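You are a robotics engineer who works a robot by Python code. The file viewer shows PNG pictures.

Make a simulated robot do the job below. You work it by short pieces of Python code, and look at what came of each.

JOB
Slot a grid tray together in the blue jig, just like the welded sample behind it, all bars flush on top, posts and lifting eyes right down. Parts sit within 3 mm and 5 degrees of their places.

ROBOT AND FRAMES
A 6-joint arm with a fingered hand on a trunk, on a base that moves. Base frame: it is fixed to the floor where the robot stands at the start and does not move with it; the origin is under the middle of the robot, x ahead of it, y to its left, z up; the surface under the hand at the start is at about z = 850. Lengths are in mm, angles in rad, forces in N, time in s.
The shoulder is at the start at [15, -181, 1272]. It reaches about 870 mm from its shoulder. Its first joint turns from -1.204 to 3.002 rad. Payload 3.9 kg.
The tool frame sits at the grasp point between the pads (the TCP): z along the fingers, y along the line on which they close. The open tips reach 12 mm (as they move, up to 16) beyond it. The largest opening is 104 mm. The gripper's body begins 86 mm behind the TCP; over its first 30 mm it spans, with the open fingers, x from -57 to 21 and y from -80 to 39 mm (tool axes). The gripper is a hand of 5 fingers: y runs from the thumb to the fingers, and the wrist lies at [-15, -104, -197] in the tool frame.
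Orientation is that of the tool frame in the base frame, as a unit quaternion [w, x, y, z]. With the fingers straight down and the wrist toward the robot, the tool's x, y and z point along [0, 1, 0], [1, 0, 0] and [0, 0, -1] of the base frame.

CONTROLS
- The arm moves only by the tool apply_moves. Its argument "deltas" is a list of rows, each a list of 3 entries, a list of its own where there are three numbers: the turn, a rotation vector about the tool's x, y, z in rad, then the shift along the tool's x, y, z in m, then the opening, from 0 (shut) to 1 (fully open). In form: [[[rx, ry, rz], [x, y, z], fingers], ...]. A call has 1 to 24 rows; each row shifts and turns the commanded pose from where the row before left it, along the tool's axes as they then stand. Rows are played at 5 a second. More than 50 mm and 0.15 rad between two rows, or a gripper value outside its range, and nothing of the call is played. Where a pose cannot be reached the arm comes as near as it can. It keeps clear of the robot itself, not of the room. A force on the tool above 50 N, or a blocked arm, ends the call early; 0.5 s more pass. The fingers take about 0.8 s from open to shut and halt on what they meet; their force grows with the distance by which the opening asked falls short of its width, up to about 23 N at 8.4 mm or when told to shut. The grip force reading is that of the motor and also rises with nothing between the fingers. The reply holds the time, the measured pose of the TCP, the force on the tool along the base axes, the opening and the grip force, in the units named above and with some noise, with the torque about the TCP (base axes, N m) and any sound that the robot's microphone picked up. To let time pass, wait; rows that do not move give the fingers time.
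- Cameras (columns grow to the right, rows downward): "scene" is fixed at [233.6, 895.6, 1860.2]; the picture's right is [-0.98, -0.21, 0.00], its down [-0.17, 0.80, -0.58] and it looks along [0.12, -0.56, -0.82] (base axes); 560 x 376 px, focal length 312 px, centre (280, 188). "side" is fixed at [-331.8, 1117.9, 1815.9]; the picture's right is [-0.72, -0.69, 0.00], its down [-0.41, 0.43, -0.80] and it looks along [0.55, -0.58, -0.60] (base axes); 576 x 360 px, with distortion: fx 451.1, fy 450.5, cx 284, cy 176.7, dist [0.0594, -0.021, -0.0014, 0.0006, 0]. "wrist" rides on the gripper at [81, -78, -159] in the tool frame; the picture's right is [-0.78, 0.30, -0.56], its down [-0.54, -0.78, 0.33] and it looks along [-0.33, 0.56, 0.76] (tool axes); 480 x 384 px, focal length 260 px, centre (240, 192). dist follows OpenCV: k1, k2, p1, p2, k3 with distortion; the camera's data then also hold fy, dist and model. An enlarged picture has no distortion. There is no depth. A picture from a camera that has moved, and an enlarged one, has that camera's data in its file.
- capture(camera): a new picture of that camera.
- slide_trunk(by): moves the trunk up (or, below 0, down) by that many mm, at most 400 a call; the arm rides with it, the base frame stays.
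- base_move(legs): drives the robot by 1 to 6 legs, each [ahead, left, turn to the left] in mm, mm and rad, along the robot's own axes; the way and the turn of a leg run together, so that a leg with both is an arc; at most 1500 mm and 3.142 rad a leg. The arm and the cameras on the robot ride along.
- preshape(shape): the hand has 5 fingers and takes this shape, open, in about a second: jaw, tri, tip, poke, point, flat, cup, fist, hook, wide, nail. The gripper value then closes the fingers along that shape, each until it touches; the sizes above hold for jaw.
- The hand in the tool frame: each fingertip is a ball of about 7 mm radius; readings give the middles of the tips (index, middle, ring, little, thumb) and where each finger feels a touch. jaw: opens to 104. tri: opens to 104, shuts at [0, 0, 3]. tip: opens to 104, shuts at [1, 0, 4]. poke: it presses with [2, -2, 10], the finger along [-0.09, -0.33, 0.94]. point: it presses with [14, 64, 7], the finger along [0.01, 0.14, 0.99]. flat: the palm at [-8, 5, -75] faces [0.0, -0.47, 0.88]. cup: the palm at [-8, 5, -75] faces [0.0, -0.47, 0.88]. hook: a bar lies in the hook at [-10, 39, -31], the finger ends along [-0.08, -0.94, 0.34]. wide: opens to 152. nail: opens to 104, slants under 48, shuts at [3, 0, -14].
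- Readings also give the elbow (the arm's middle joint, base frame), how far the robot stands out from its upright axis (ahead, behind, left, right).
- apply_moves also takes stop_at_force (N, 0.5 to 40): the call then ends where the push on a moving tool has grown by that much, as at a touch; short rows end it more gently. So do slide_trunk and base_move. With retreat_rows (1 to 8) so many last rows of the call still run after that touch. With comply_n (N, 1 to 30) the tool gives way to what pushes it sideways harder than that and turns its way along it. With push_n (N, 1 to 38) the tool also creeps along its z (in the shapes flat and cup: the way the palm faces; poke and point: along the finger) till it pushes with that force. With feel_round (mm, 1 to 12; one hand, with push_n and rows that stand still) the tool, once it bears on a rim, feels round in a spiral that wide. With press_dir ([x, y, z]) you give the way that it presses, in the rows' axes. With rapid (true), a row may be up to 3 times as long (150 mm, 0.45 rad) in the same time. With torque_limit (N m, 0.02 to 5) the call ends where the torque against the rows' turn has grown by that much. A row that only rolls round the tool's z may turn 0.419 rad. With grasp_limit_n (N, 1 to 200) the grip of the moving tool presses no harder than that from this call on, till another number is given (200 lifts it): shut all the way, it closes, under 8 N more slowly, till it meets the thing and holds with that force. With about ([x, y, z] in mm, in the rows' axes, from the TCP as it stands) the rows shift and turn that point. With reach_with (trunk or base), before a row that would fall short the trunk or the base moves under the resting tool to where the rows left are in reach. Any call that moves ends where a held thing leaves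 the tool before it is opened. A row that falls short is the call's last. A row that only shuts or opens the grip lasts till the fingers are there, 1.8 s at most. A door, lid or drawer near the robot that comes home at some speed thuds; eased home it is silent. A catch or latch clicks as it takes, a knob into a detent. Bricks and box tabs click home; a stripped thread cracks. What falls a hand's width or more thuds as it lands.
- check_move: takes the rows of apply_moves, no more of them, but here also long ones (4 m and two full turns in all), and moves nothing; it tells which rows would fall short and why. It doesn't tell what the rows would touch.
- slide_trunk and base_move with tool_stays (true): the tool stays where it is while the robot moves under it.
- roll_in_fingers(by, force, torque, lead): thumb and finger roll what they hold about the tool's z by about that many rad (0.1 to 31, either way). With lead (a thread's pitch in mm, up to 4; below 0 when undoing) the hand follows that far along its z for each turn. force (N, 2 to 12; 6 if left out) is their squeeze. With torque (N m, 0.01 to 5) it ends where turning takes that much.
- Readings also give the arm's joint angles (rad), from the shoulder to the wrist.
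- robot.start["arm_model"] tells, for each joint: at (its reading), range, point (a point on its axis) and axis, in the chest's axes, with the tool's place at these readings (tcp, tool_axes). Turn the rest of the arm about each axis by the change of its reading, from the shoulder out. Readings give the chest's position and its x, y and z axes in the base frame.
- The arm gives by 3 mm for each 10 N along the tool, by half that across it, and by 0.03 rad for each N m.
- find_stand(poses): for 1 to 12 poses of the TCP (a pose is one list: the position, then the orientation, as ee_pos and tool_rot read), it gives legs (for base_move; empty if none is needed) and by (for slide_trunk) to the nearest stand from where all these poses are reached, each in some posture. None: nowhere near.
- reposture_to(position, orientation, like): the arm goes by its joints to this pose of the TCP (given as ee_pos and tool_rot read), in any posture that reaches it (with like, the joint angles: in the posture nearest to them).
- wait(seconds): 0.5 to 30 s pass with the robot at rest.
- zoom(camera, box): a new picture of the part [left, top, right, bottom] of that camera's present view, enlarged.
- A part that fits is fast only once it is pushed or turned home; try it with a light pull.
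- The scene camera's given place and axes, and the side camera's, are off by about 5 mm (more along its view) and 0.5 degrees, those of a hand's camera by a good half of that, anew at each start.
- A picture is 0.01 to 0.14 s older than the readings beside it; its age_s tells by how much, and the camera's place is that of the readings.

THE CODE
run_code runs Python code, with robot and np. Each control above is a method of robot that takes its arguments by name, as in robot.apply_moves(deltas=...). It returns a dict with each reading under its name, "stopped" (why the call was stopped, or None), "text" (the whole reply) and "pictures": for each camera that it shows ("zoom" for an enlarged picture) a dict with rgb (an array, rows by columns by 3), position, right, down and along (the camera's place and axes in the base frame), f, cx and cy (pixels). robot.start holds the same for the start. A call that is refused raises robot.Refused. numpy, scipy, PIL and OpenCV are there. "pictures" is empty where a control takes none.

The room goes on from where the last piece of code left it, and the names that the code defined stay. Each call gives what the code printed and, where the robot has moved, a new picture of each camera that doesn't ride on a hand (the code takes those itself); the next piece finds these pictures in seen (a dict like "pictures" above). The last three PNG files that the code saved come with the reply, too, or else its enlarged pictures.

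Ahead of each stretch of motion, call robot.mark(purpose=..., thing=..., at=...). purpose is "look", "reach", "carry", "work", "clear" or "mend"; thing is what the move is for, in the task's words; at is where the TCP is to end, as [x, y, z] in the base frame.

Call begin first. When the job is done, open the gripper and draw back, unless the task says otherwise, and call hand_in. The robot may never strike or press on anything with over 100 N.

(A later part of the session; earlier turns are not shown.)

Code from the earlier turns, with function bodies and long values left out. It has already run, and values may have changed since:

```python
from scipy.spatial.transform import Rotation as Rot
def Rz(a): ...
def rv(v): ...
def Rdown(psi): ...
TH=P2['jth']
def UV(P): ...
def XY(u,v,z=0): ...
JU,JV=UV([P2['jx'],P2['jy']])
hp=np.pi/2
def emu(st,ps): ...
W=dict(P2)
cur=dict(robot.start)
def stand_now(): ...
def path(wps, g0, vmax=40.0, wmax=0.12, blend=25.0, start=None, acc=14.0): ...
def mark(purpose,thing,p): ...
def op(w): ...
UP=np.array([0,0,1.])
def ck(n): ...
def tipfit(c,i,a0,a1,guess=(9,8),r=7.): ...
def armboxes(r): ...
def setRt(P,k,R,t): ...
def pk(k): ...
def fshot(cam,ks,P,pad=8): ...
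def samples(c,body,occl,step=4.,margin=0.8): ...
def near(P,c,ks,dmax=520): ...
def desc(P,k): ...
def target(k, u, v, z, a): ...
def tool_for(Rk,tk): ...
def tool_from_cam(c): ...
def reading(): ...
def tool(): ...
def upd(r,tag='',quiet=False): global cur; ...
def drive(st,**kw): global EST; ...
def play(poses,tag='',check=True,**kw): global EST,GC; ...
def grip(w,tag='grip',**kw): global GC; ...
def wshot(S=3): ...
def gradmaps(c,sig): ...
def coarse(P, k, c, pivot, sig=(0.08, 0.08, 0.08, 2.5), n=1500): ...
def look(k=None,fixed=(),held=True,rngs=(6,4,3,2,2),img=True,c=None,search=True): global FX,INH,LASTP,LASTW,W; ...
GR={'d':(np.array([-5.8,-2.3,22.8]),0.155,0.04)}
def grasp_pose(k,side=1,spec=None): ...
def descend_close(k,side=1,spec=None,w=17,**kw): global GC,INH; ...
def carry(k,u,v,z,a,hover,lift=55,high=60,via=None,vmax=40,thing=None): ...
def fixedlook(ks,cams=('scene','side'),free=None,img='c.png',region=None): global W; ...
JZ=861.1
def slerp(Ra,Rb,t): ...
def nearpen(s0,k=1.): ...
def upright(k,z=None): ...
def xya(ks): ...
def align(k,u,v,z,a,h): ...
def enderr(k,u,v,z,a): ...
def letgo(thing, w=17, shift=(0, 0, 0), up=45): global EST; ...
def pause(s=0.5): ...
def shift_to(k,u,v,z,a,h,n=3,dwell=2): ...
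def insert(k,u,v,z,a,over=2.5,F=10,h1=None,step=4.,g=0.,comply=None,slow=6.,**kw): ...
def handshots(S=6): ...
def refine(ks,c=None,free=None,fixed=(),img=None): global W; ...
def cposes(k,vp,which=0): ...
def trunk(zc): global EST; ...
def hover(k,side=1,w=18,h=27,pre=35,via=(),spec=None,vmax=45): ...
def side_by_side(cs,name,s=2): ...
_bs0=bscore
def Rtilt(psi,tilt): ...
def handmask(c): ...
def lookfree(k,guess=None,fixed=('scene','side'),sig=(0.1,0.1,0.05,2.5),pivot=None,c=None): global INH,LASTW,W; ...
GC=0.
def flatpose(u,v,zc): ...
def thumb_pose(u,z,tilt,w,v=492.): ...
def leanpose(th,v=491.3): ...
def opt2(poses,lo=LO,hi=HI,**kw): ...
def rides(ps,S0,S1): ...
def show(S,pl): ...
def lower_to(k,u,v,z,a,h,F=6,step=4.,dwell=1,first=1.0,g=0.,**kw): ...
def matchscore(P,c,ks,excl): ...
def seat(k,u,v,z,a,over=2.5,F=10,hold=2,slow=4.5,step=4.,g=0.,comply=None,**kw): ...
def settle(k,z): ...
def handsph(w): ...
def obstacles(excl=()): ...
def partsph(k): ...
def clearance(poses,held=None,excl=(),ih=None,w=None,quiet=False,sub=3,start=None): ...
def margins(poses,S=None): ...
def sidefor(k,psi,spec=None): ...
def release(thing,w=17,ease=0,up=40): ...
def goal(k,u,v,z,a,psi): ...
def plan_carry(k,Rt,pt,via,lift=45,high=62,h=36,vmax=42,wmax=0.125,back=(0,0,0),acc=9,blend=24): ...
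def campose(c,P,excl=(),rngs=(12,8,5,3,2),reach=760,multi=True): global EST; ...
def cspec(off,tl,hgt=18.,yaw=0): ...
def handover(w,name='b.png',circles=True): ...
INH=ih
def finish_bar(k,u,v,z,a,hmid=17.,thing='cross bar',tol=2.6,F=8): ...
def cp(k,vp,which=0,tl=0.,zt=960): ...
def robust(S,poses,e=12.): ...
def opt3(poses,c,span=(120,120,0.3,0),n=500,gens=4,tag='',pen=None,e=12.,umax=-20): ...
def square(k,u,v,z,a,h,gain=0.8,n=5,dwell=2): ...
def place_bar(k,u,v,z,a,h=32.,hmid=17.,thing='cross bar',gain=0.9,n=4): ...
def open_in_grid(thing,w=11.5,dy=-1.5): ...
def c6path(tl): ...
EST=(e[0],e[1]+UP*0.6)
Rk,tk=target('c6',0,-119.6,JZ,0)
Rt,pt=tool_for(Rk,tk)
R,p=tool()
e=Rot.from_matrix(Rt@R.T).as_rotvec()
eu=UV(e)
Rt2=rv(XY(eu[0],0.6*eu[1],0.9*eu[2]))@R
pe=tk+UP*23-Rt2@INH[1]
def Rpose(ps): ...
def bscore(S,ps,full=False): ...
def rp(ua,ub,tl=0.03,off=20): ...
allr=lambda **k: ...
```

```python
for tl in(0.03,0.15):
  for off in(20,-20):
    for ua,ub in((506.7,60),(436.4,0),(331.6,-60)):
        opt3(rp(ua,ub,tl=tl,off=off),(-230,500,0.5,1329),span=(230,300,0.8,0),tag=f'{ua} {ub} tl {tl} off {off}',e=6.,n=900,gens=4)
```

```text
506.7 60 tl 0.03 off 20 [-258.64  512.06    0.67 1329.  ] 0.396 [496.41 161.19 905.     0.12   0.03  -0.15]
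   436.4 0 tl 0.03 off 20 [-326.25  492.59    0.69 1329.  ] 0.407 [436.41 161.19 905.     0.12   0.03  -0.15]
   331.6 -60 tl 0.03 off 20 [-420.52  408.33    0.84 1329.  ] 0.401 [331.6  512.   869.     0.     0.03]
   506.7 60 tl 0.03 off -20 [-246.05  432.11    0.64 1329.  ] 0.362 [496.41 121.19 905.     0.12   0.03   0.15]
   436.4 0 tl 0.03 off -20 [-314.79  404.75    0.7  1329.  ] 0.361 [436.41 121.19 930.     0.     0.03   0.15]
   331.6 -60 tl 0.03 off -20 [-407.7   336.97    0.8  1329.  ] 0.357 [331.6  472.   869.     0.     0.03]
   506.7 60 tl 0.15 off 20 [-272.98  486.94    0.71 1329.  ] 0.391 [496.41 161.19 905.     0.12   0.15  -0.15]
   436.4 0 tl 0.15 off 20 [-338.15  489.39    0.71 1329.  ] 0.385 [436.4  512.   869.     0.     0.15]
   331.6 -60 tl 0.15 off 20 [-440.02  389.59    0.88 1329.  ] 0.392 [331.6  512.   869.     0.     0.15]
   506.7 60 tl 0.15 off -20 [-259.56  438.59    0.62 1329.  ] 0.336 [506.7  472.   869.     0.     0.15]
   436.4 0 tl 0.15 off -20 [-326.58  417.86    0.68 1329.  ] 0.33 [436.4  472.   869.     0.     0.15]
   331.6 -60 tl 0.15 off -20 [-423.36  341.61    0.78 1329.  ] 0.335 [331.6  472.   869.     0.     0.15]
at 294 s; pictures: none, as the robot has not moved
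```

```python
ep=lambda tl=0.03:[(716.8,508.2,880,-0.03,tl),(716.8,508.2,950,-0.03,tl),(JU+15,JV+60,900,0,tl),(JU+15,JV+60,945,0,tl),(590,360,960,0,tl)]
opt3(rp(331.6,-60)+rp(436.4,0),(-370,450,0.75,1329),span=(120,200,0.4,0),tag='r3+r2',e=6.,n=700)
opt3(rp(331.6,0)+rp(436.4,-60),(-370,450,0.75,1329),span=(120,200,0.4,0),tag='r3+r2 swapped',e=6.,n=700)
opt3(rp(506.7,60)+rp(436.4,0),(-290,500,0.68,1329),span=(120,200,0.4,0),tag='r2+r1',e=6.,n=700)
opt3(rp(506.7,60)+ep(),(-200,500,0.68,1329),span=(150,200,0.5,0),tag='r1+e1',e=6.,n=700)
opt3(ep(),(-150,500,0.68,1329),span=(150,250,0.6,0),tag='e1',e=6.,n=700)
opt3(ep(0.2),(-150,500,0.68,1329),span=(150,250,0.6,0),tag='e1 .2',e=6.,n=700)
```

```text
r3+r2 [-338.67  496.72    0.66 1329.  ] 0.192 [331.6  512.   925.     0.     0.03  -0.15]
   r3+r2 swapped [-336.7   510.99    0.65 1329.  ] 0.198 [331.6  512.   925.     0.     0.03  -0.15]
   r2+r1 [-262.39  529.83    0.61 1329.  ] 0.248 [436.4  512.   925.     0.     0.03  -0.15]
   r1+e1 [-346.56  594.32    0.18 1329.  ] -1.0 [506.7  512.   869.     0.     0.03]
   e1 [-286.57  300.25    0.77 1329.  ] -1.0 [716.8  508.2  880.    -0.03   0.03]
   e1 .2 [ -28.03  407.77    0.47 1329.  ] -0.004 [590.  360.  960.    0.    0.2]
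at 294 s; pictures: none, as the robot has not moved
```

```python
S4=stand_now(); S5=np.array([-418.,410.,0.84,1329.])
a=np.array(rides((440,22,950,1.4,0.06),S4,S5)); b=np.array((331.6,512,930,0,0.03)); show(S5,[tuple(a+(b-a)*t) for t in np.linspace(0,1,6)])
def rspec(off=20,tl=0.03,hgt=10.5): return cspec(off,tl,hgt)
GR['r']=rspec(); sd=sidefor('r3',0); Rg,pg,ih=grasp_pose('r3',sd); print(UV(pg))
open_in_grid('cross bar'); R,p=tool(); upright('c6',JZ); d=XY(0,-0.4,0); W['c6.x']+=d[0]; W['c6.y']+=d[1]
ps=path([(R,p+UP*30,op(11.5)),(Rtilt(1.4,0.06),XY(440,24,952),op(18))],GC,vmax=30,acc=10,blend=10)
clearance(ps,excl=['c5','c6']); play(ps,'rise')
look(None,img=False); refine(['c7','c1','c2','c3','c4','c5','c6'],img='b.png')
mark('reach','red bar',pg)
drive(S5[:3]); look(None,img=True); fixedlook(['r1','r2','r3','e1'],free=xya(['r1','r2','r3','e1']),img=None)
```

```text
[213.78 690.92 950.     1.38   0.06] [0.41] [ 0.72  0.26  1.16  0.62 -1.3  -0.65] [75.] [0.31]
[237.35 655.14 946.     1.11   0.05] [0.38] [ 0.63  0.3   1.26  0.5  -1.22 -0.37] [69.] [0.36]
[260.91 619.35 942.     0.83   0.05] [0.37] [ 0.57  0.32  1.29  0.34 -1.17 -0.08] [68.] [0.38]
[284.47 583.57 938.     0.55   0.04] [0.38] [ 0.55  0.35  1.28  0.18 -1.14  0.2 ] [69.] [0.39]
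[308.04 547.78 934.     0.28   0.04] [0.4] [ 0.56  0.36  1.21  0.02 -1.15  0.47] [74.] [0.37]
[331.6  512.   930.     0.     0.03] [0.44] [ 0.6   0.38  1.08 -0.11 -1.17  0.73] [82.] [0.33]
[331.763 511.779 869.314]
open t 295.4 uvz [436.   21.2 883.7] rot [ 0.065 -0.058  1.491] F [-0.3 -0.5  0.2] T [-0.03 -0.   -0.01] w 10.8 0.1 stop: None []
   n 2 reading-aim [ 0.97  0.54 -0.74] [0.001 0.001 0.002]
   tips [[9.2, 13.8, 4.1], [-9.3, 14.3, 3.5], [-25.5, -6.1, -61.9], [-36.6, -6.4, -67.8], [0.1, -14.7, 2.9]] None
   clearance [('d2', (9.6, 0, (-9, 20, -4))), ('d3', (10.8, 0, (9, 16, -2))), ('p1', (27.4, 0, (5, -35, -63))), ('c4', (44.0, 0, (-9, 33, -23))), ('d1', (59.0, 0, (-45, 24, -56)))]
rise t 296.8 uvz [441.7  25.6 950.4] rot [ 0.045 -0.047  1.396] F [-0.1  0.   0.7] T [ 0.03 -0.02 -0.02] w 15.8 0.0 stop: None []
   n 5 reading-aim [ 1.75  1.56 -1.6 ] [ 0.001  0.004 -0.004]
  seen-reading [-0.91 -1.24 -1.76] [ 0.001  0.001 -0.003] seen-aim [ 0.84  0.32 -3.36] [ 0.001  0.004 -0.006] scores [1189, 1174, 1173, 1170, 1168, 1156]
   c7 u 0.20 v 120.58 z 861.10 a 0.0013 tilt 0.0000 pitch 0.0000 [(220, 223, 0.24)]
   c1 u 0.33 v 80.98 z 861.10 a -0.0008 tilt 0.0000 pitch 0.0000 [(233, 254, 0.36)]
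   c2 u 0.35 v 40.47 z 861.10 a 0.0017 tilt 0.0000 pitch 0.0000 [(210, 212, 0.34)]
   c3 u 0.28 v 0.42 z 861.10 a 0.0019 tilt 0.0000 pitch 0.0000 [(173, 180, 0.25)]
   c4 u 0.22 v -39.43 z 861.10 a 0.0035 tilt 0.0000 pitch 0.0000 [(159, 168, 0.26)]
   c5 u 0.13 v -79.10 z 861.10 a 0.0022 tilt 0.0000 pitch 0.0000 [(161, 180, 0.27)]
   c6 u -0.65 v -118.98 z 861.10 a 0.0015 tilt 0.0000 pitch 0.0000 [(149, 160, 0.27)]
base t 300.6 uvz [211.7 699.7 951.2] rot [ 0.043 -0.049  1.378] F [-0.2 -0.2 -0.6] T [-0.05  0.01 -0.02] w 15.8 0.1 stop: None []
  stand [-415.651  413.651    0.845 1329.3  ]
  seen-reading [-1.18  0.23 -0.39] [-0.003  0.008  0.003] seen-aim [-1.18  0.23 -0.39] [-0.003  0.008  0.003] scores [39, 39, 39, 39, 39, 39]
   r1 u 70.12 v 350.77 z 855.50 a 1.5703 tilt 0.0000 pitch 0.0000 [(394, 394, 0.24), (335, 347, 0.2)]
   r2 u 0.43 v 350.85 z 855.50 a 1.5697 tilt 0.0000 pitch 0.0000 [(394, 394, 0.29), (214, 222, 0.14)]
   r3 u -104.95 v 350.63 z 855.50 a 1.5702 tilt 0.0000 pitch 0.0000 [(394, 394, 0.22), None]
   e1 u 279.71 v 368.05 z 850.00 a 1.5188 tilt 0.0000 pitch 0.0000 [(182, 184, 0.28), (180, 181, 0.47)]
at 301 s; pictures: scene, side, b.png, a.png
```

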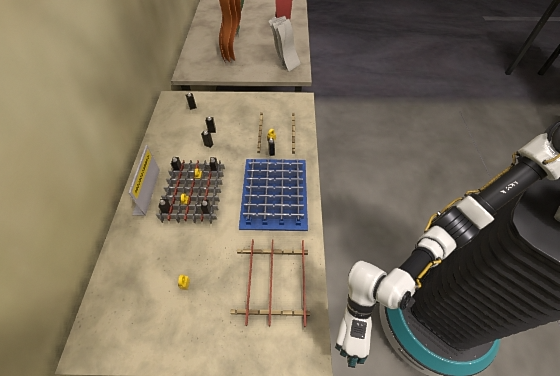

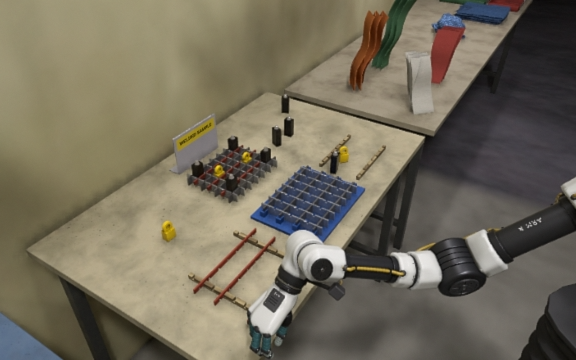

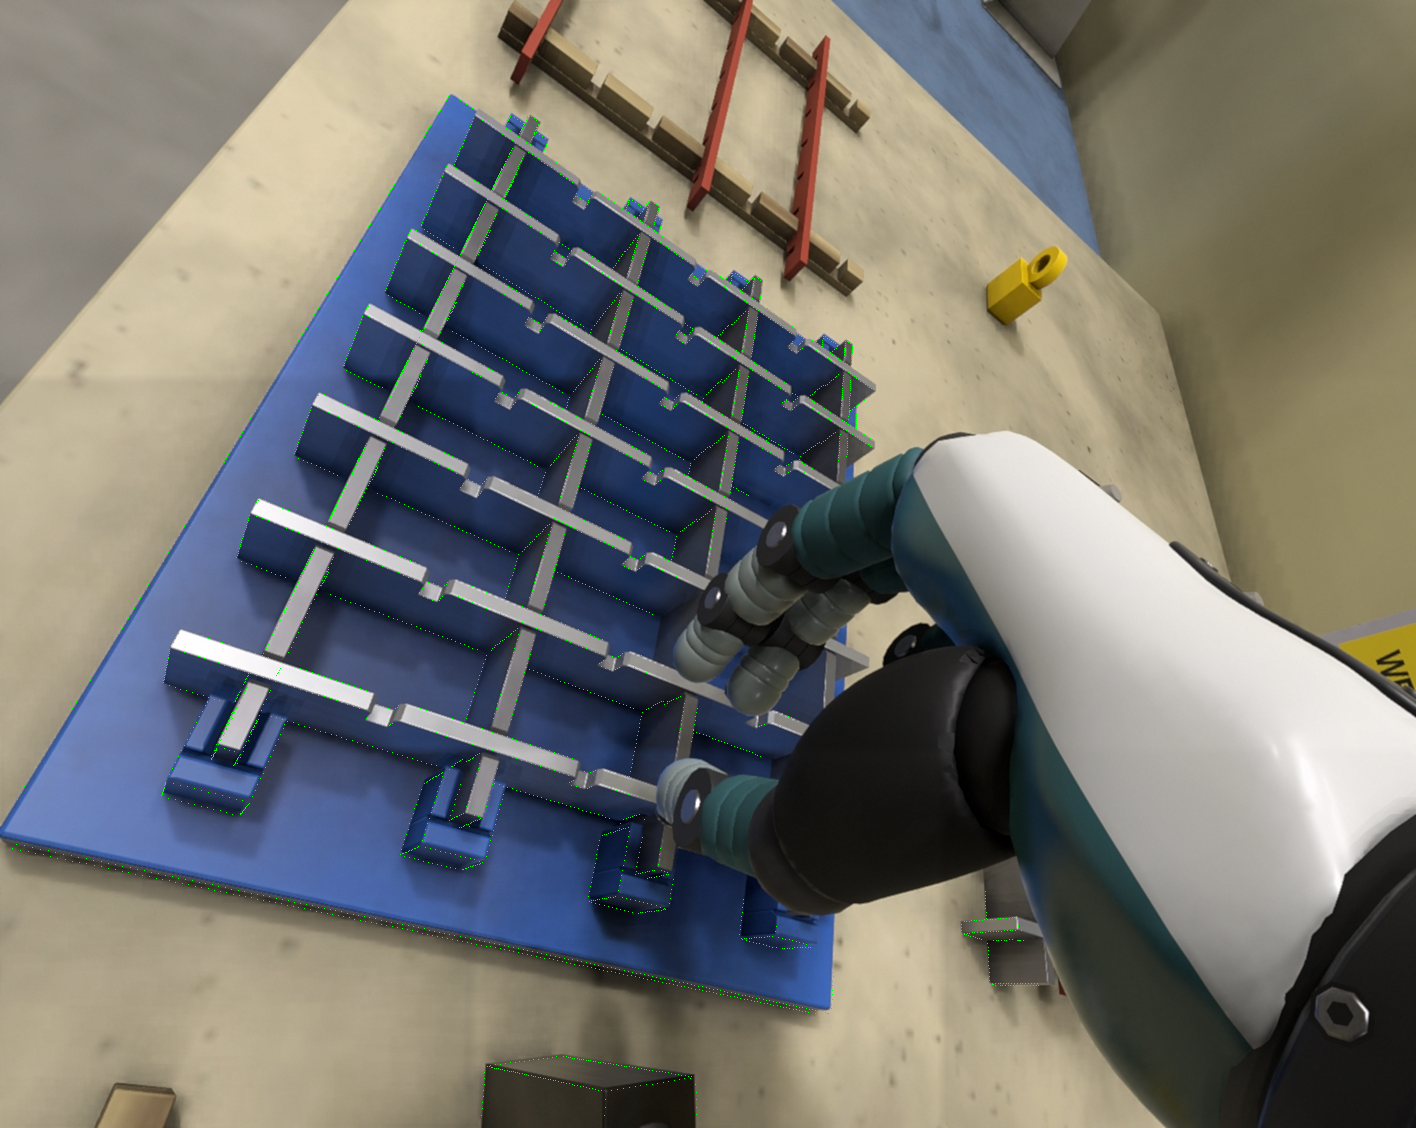

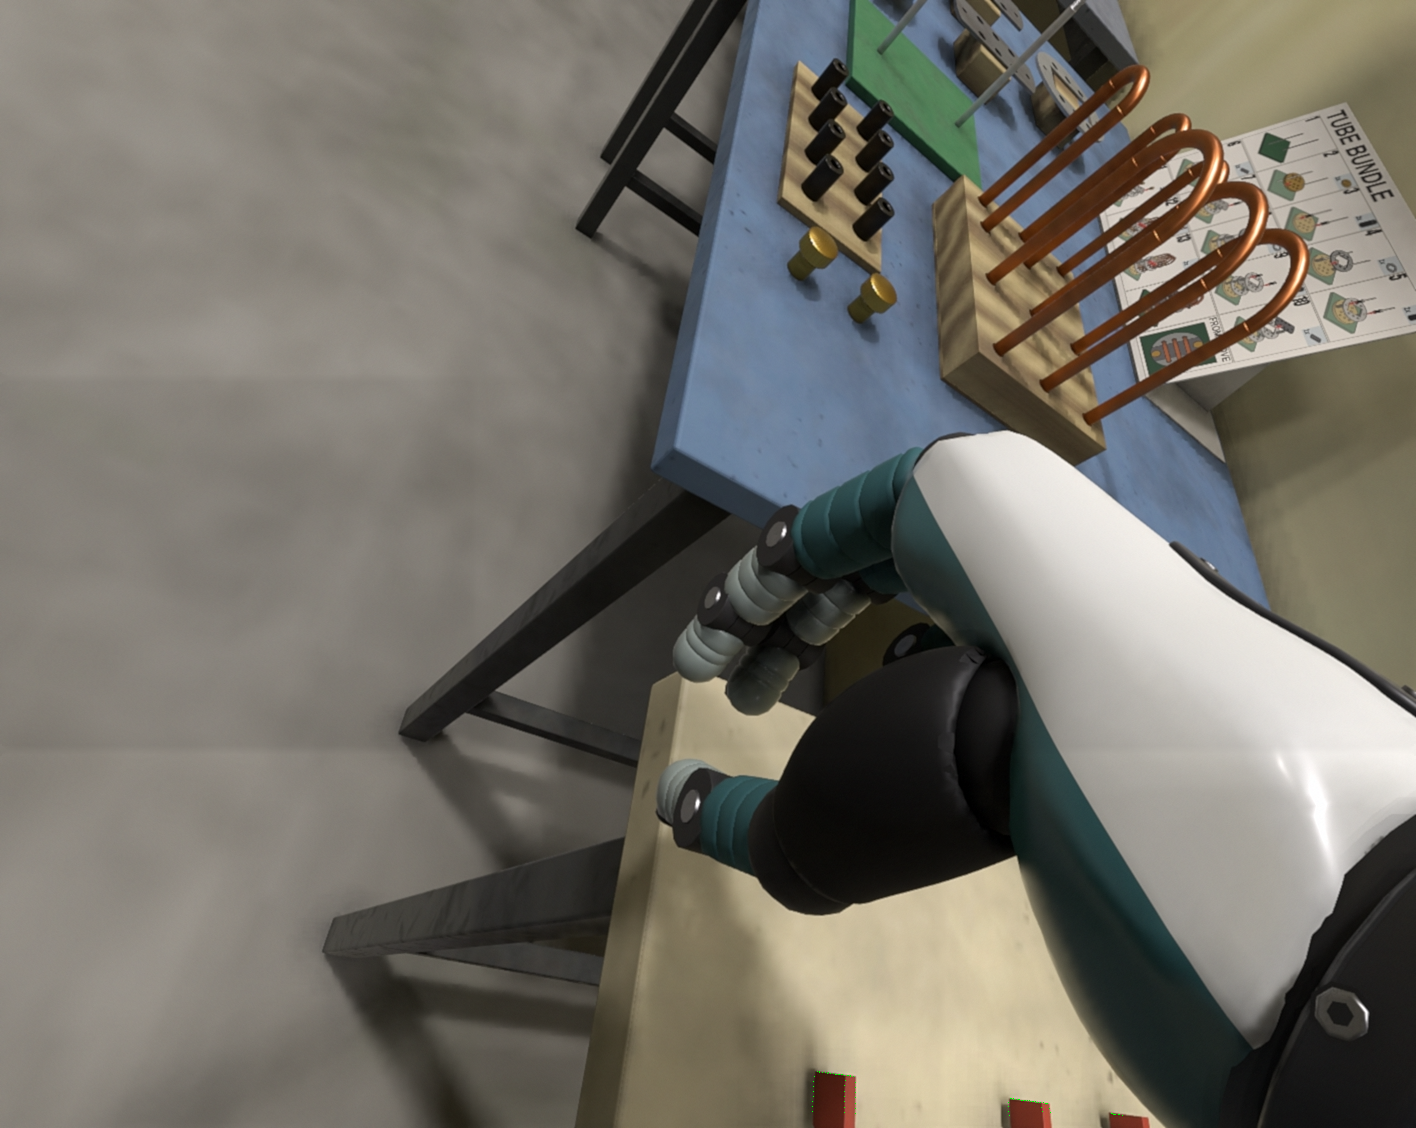

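```python
def est_from_reading():
    global EST
    R,p=reading(); EST=(Rz(-0.003)@R,p+XY(-1.2,-0.6,-1.2))
est_from_reading(); S5=stand_now(); print(robust(S5[None],rp(331.6,-60),0.))
sd=sidefor('r3',0); Rg,pg,ih=grasp_pose('r3',sd)
ps=path([(Rg,pg+UP*52+XY(-6,10,0),op(17)),(Rg,pg+UP*22,op(17))],GC,vmax=40,wmax=0.13,acc=10,blend=20)
print(len(ps),margins(ps)); cl=clearance(ps); assert cl[0][1][0]>6
mark('reach','red bar',pg)
play(ps+[ps[-1]],'hover'); print(cur['fingertips'])
look(None); refine(['r3','r2','r1'],img='a.png',fixed=('scene',))
```

```text
(array([0.378]), array([3]))
15 [0.39, 0.38, 0.37, 0.36, 0.35, 0.35, 0.35, 0.36, 0.36, 0.37, 0.39, 0.4, 0.41, 0.41, 0.42]
   clearance [('r3', (12.3, 14, (0, -17, 6))), ('r2', (72.1, 14, (-10, 29, -13))), ('r1', (134.8, 14, (-9, 39, -34))), ('d4', (185.3, 14, (-45, 24, -56))), ('d3', (190.8, 14, (-45, 24, -56)))]
hover t 304.0 uvz [334.3 511.3 892. ] rot [ 0.005 -0.032  0.002] F [ 0.3  0.3 -0.1] T [-0.01  0.   -0.01] w 15.5 0.1 stop: None []
   n 16 reading-aim [ 2.47 -0.5   0.69] [ 0.005 -0.002  0.003]
[[9.0, 16.1, 4.1], [-8.8, 15.9, 3.8], [-25.2, -6.5, -55.4], [-35.7, -8.8, -61.0], [0.1, -16.1, 2.7]]
  seen-reading [-0.64 -0.76 -0.94] [ 0.     0.002 -0.001] seen-aim [ 1.83 -1.26 -0.26] [0.005 0.    0.002] scores [1451, 1451, 1450, 1450, 1449, 1448]
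   r3 u -105.00 v 350.83 z 855.50 a 1.5705 tilt 0.0000 pitch 0.0000 [(186, 195, 0.27), (151, 155, 0.23)]
   r2 u 0.42 v 350.79 z 855.50 a 1.5694 tilt 0.0000 pitch 0.0000 [(147, 151, 0.12), (341, 342, 0.3)]
   r1 u 70.15 v 350.75 z 855.50 a 1.5704 tilt 0.0000 pitch 0.0000 [(205, 209, 0.15), (338, 340, 0.2)]
at 304 s; pictures: scene, side, a.png
```

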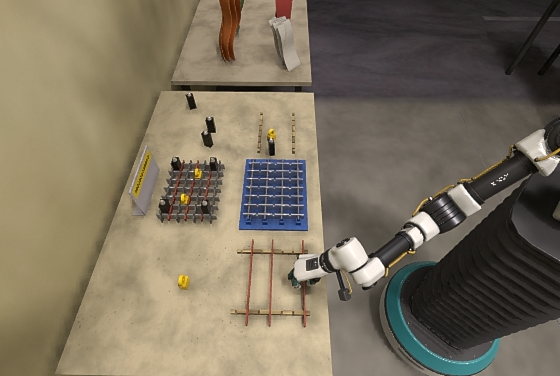

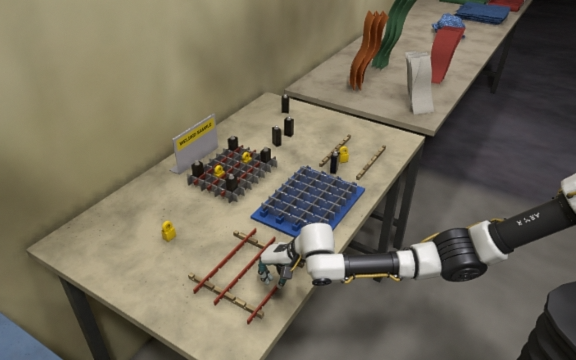

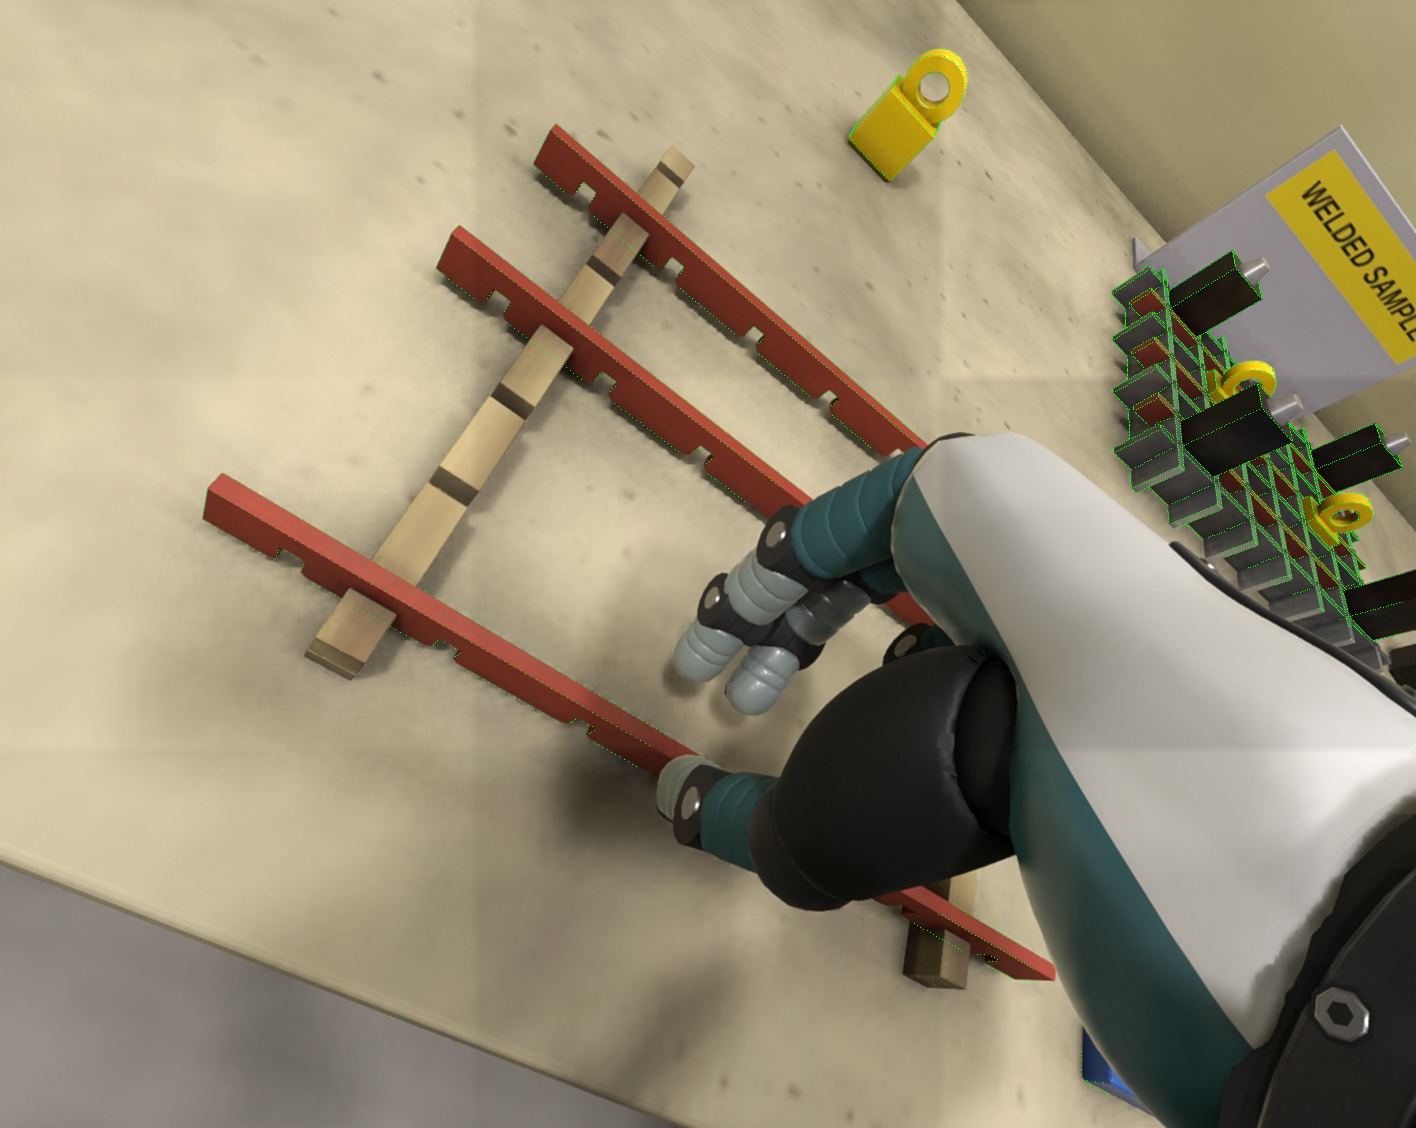

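```python
GR['r']=rspec(hgt=10.)
def descend_check_close(k,sd,spec=None,w=15,F=14,tol=0.6,vmax=12):
    global INH
    Rg,pg,ih=grasp_pose(k,sd,spec); R,p=tool(); h=p[2]-pg[2]
    ps=path([(Rg,pg+UP*h*0.55,op(w)),(Rg,pg,op(w))],GC,vmax=vmax,acc=6,blend=4)
    play(ps+[ps[-1]],'descend'); look(None,img=False); R,p=tool(); e=p-pg; print('   error',UV(e).round(2))
    pre=[(Rg,pg,op(w-4)),(Rg,pg,op(w-4))] if np.abs(e).max()>tol else []
    q=(Rg,pg) if pre else (R,p)
    play(pre+[q+(0.,)],'close',grasp_limit_n=F); INH=ih; print('   tips',cur['fingertips'],'touch',cur.get('touch'))
descend_check_close('r3',sd)
look('r3',fixed=('scene',));
```

```text
descend t 305.3 uvz [332.5 512.9 869.6] rot [-0.004 -0.029  0.002] F [ 0.2 -0.  -0.5] T [0.   0.   0.03] w 13.0 0.2 stop: None []
   n 5 reading-aim [0.69 0.87 0.79] [-0.004  0.001  0.002]
  seen-reading [-0.58 -0.41 -1.06] [ 0.001  0.001 -0.   ] seen-aim [ 0.11  0.46 -0.27] [-0.003  0.001  0.002] scores [1414, 1414, 1414, 1412, 1412, 1411]
   error [ 0.11  0.46 -0.27]
close t 307.7 uvz [332.8 513.2 869.2] rot [-0.004 -0.027  0.002] F [-1.5 -0.2 -0.2] T [-0.03  0.01 -0.03] w 0.0 14.4 stop: None []
   n 1 reading-aim [0.85 0.76 0.66] [-0.001  0.002  0.   ]
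   tips [[10.0, 7.3, 4.8], [-8.8, 7.7, 2.5], [-25.7, -5.2, -65.0], [-36.9, -6.2, -69.2], [0.3, -8.2, 3.3]] touch [[11.1, 2.3, 5.2], [-9.4, 1.4, 3.1], None, None, [0.2, -2.7, 2.5]]
  seen-reading [-1.   -0.61 -0.78] [ 0.    -0.001 -0.001] seen-aim [-0.15  0.15 -0.13] [-0.001  0.001 -0.   ] scores [1343, 1343, 1342, 1341, 1341, 1339]
  wrist: r3 u -104.78 v 350.91 z 855.80 a 1.5691 tilt 0.0055 pitch 0.0030 [(155, 166, 0.16)]
  all:   r3 u -104.52 v 350.93 z 855.25 a 1.5701 tilt 0.0080 pitch 0.0011 [(154, 164, 0.15), (199, 199, 0.32)]
  in hand [-20.47  -0.28  13.24] up [-0.003  0.036 -0.999] along [ 1.     0.002 -0.003]
at 308 s; pictures: scene, side, a.png, b.png
```

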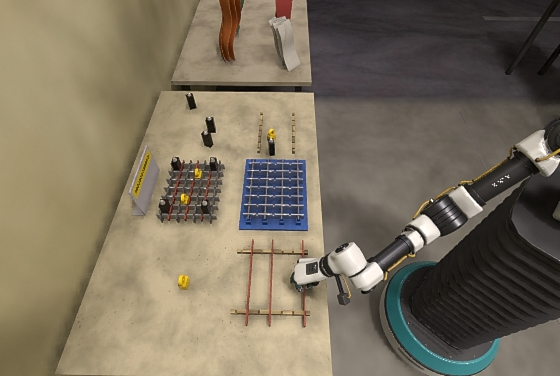

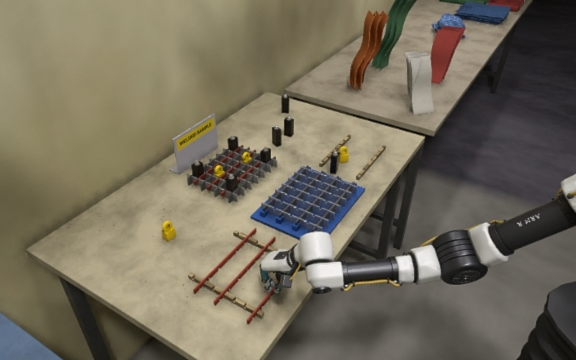

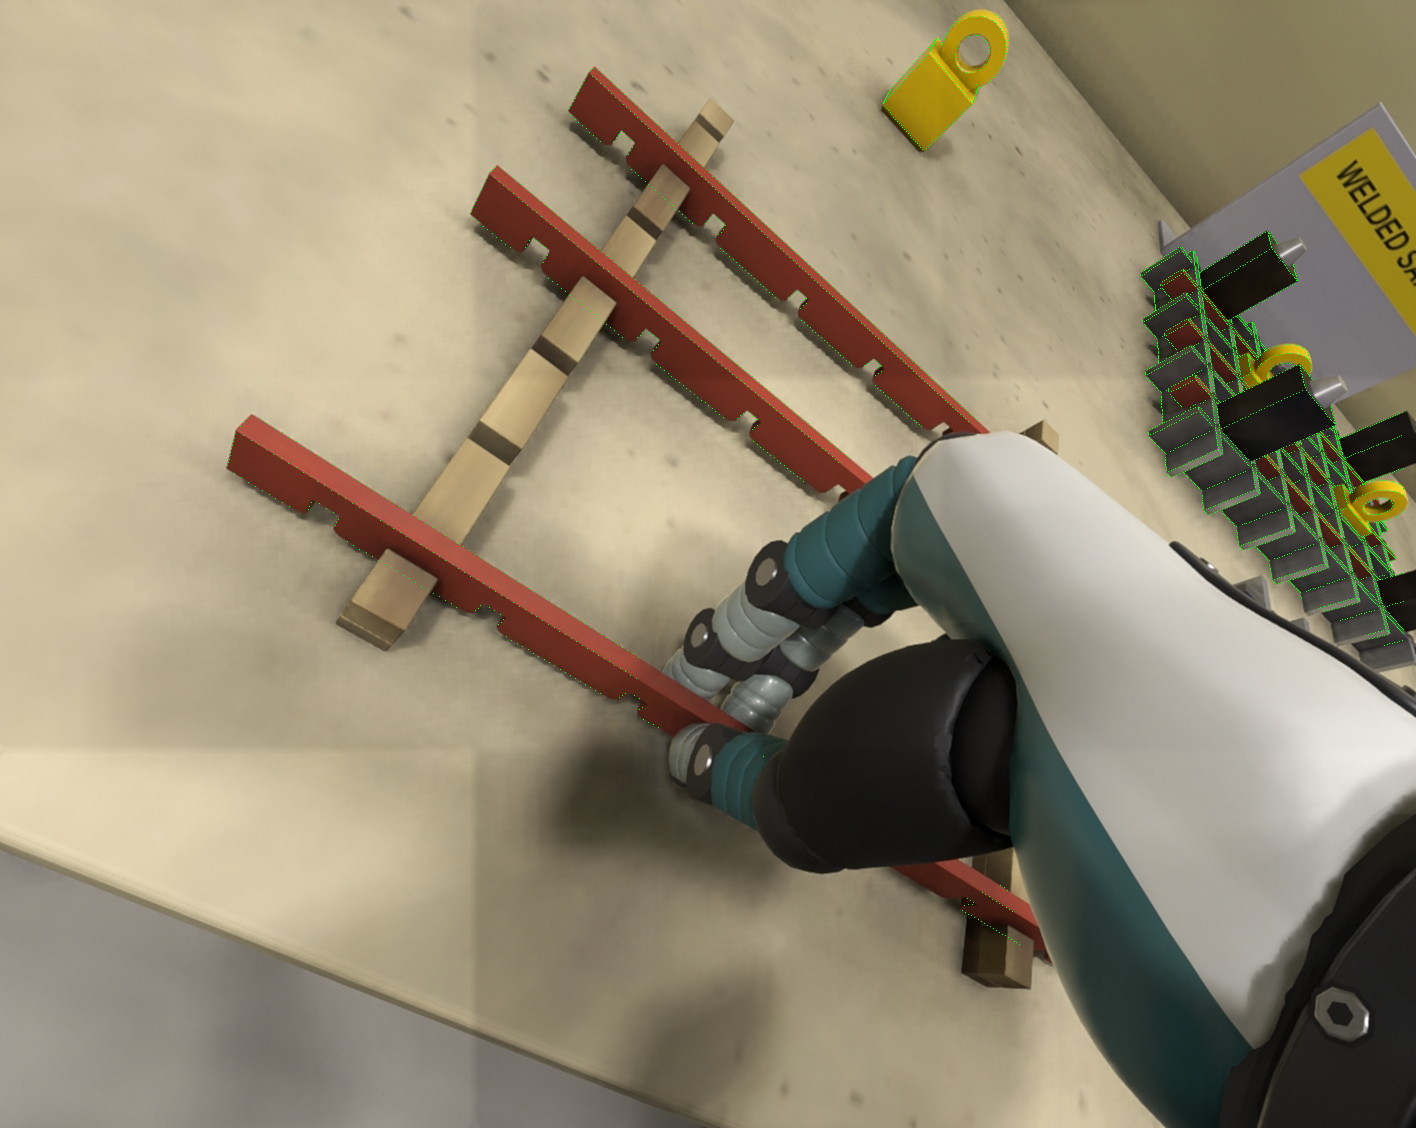

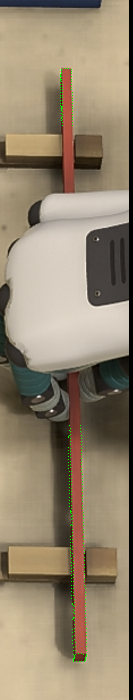

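```python
R,p=tool(); Rt,pt=goal('r3',-60.1,0.7,JZ+14,hp,0); mark('carry','red bar',pt)
R1=rv(XY(-0.11,0,0))@R
ps=path([(slerp(R,R1,0.6),p+UP*14,0),(R1,p+XY(0,0,46),0)],0,vmax=14,wmax=0.06,acc=4,blend=6)
play(ps+[ps[-1]],'lift'); print(cur['fingertips'],cur.get('touch'))
R,p=tool(); lookfree('r3',(rv(XY(0.11,0,0))@R@INH[0],p+R@INH[1]),fixed=('scene','side'),sig=(0.1,0.1,0.08,2.5),pivot=p+R@[0,0,3.3]); print(desc(W,'r3'),INH[1].round(2),INH[0].round(3))
```

```text
lift t 309.5 uvz [334.2 512.6 915.8] rot [-0.112 -0.025  0.004] F [ 0.   0.2 -2.8] T [0.01 0.02 0.  ] w 0.0 14.1 stop: None []
   n 8 reading-aim [ 2.39 -0.07  1.38] [0.002 0.003 0.001]
[[8.1, 5.8, 5.1], [-9.4, 9.1, 4.0], [-25.7, -5.2, -65.0], [-36.9, -6.2, -69.2], [-0.9, -7.1, 3.1]] [[8.5, 1.5, 3.5], [-8.9, 3.6, 2.8], None, None, [0.0, -2.1, 3.1]]
  seen-reading [-0.93 -0.47 -1.26] [ 0.001  0.    -0.003] seen-aim [ 1.46 -0.54  0.12] [ 0.003  0.003 -0.002] scores [1060, 1059, 1059, 1058, 1057, 1057]
[(175, 178, 0.28), (212, 212, 0.3), (106, 112, 0.12)]
  centre [334.3 490.7 916.8] length axis [-0.024  1.    -0.007] bottom->top [0.045 0.008 0.999] in hand centre [-21.5   1.1   0.2]
r3 u -102.79 v 349.37 z 901.77 a 1.5944 tilt 0.0451 pitch 0.0066 [-19.98   0.02  15.09] [[ 0.994 -0.029 -0.103]
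 [-0.022 -0.997  0.069]
 [-0.105 -0.067 -0.992]]
at 310 s; pictures: scene, side, a.png, b.png
```

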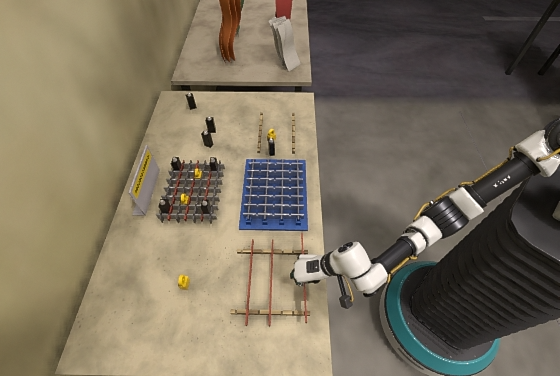

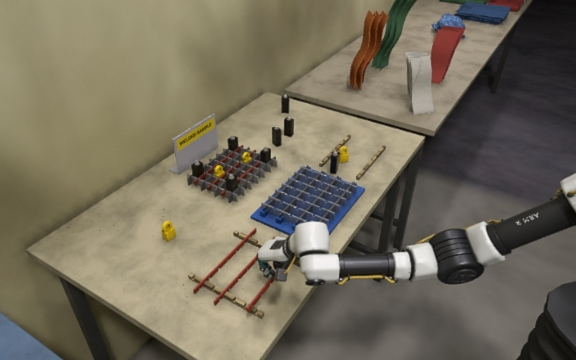

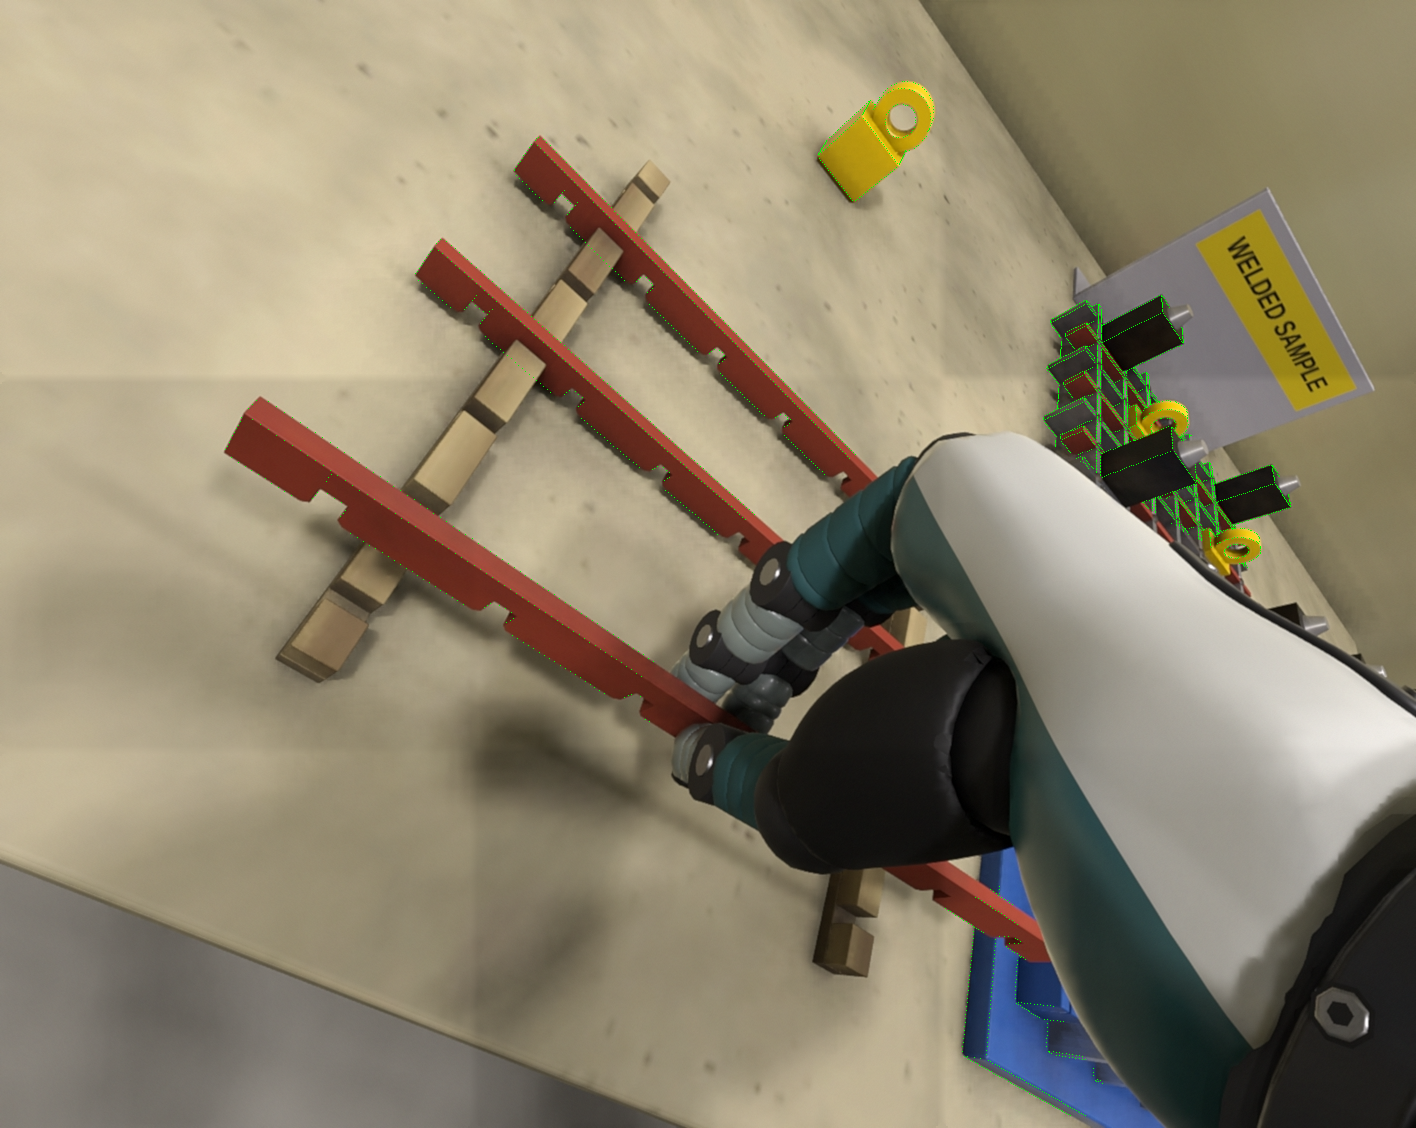

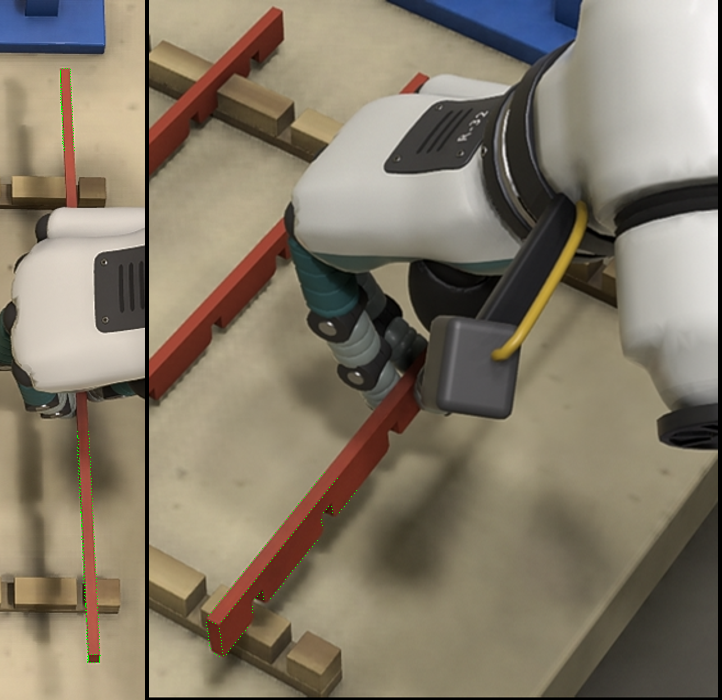

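```python
ZR=JZ+14
Rt,pt=goal('r3',-60.1,0.7,ZR,hp,0); R,p=tool(); print(UV(pt),margins([(Rt,pt,0)])); clearance([(Rt,pt,0)],excl=['r3'],w=1,start=(Rt,pt+UP*20,0))
ps=path([(slerp(R,Rt,0.15),p+XY(6,-35,20),0),(Rt,pt+UP*46+XY(-2,16,0),0),(Rt,pt+UP*27,0)],0,vmax=32,wmax=0.1,acc=6,blend=18)
print(len(ps),margins(ps)); cl=clearance(ps,held='r3',w=2); assert cl[0][1][0]>6
mark('carry','red bar',pt)
play(ps+[ps[-1]],'carry'); print(cur['fingertips'])
look('r3',fixed=('scene','side')); E=enderr('r3',-60.1,0.7,ZR,hp)
```

```text
[375.867 163.34  888.005] [0.45]
   clearance [('c2', (-1.6, 0, (9, 12, -5))), ('c3', (2.2, 0, (-9, 11, 0))), ('d3', (3.7, 0, (-9, 19, -8))), ('d4', (5.4, 0, (1, -13, -10))), ('c1', (38.2, 0, (10, 17, -14)))]
17 [0.42, 0.43, 0.45, 0.48, 0.52, 0.56, 0.61, 0.65, 0.71, 0.64, 0.57, 0.5, 0.44, 0.41, 0.41, 0.41, 0.42]
   clearance [('c7', (11.0, 16, 'part')), ('c1', (11.0, 16, 'part')), ('c2', (11.0, 16, 'part')), ('c3', (11.0, 16, 'part')), ('c4', (11.0, 16, 'part'))]
carry t 313.5 uvz [377.7 164.2 915.5] rot [-0.112 -0.072 -0.023] F [-0.4 -0.1 -1.6] T [ 0.08 -0.02 -0.03] w 0.0 14.3 stop: None []
   n 18 reading-aim [1.79 0.88 0.49] [-0.008 -0.003  0.002]
[[9.0, 5.7, 3.8], [-9.4, 9.1, 4.0], [-25.7, -5.2, -65.0], [-36.9, -6.2, -69.2], [-0.9, -7.1, 3.1]]
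  seen-reading [-1.12 -0.48 -0.61] [-0.    -0.002 -0.003] seen-aim [ 0.67  0.4  -0.11] [-0.008 -0.006 -0.001] scores [1891, 1889, 1888, 1888, 1882, 1858]
  wrist: r3 u -58.71 v 1.27 z 902.06 a 1.6342 tilt 0.0054 pitch -0.0283 [(157, 160, 0.11)]
  all:   r3 u -58.71 v 1.24 z 902.03 a 1.6345 tilt 0.0089 pitch -0.0286 [(158, 161, 0.2), (145, 145, 0.29), (142, 145, 0.56)]
  in hand [-19.7    0.68  15.25] up [-0.139  0.086 -0.987] along [ 0.986 -0.084 -0.146]
   end errors [[9.01, 0.83, 23.49], [-6.22, 0.25, 30.36]]
at 313 s; pictures: scene, side, a.png, b.png
```

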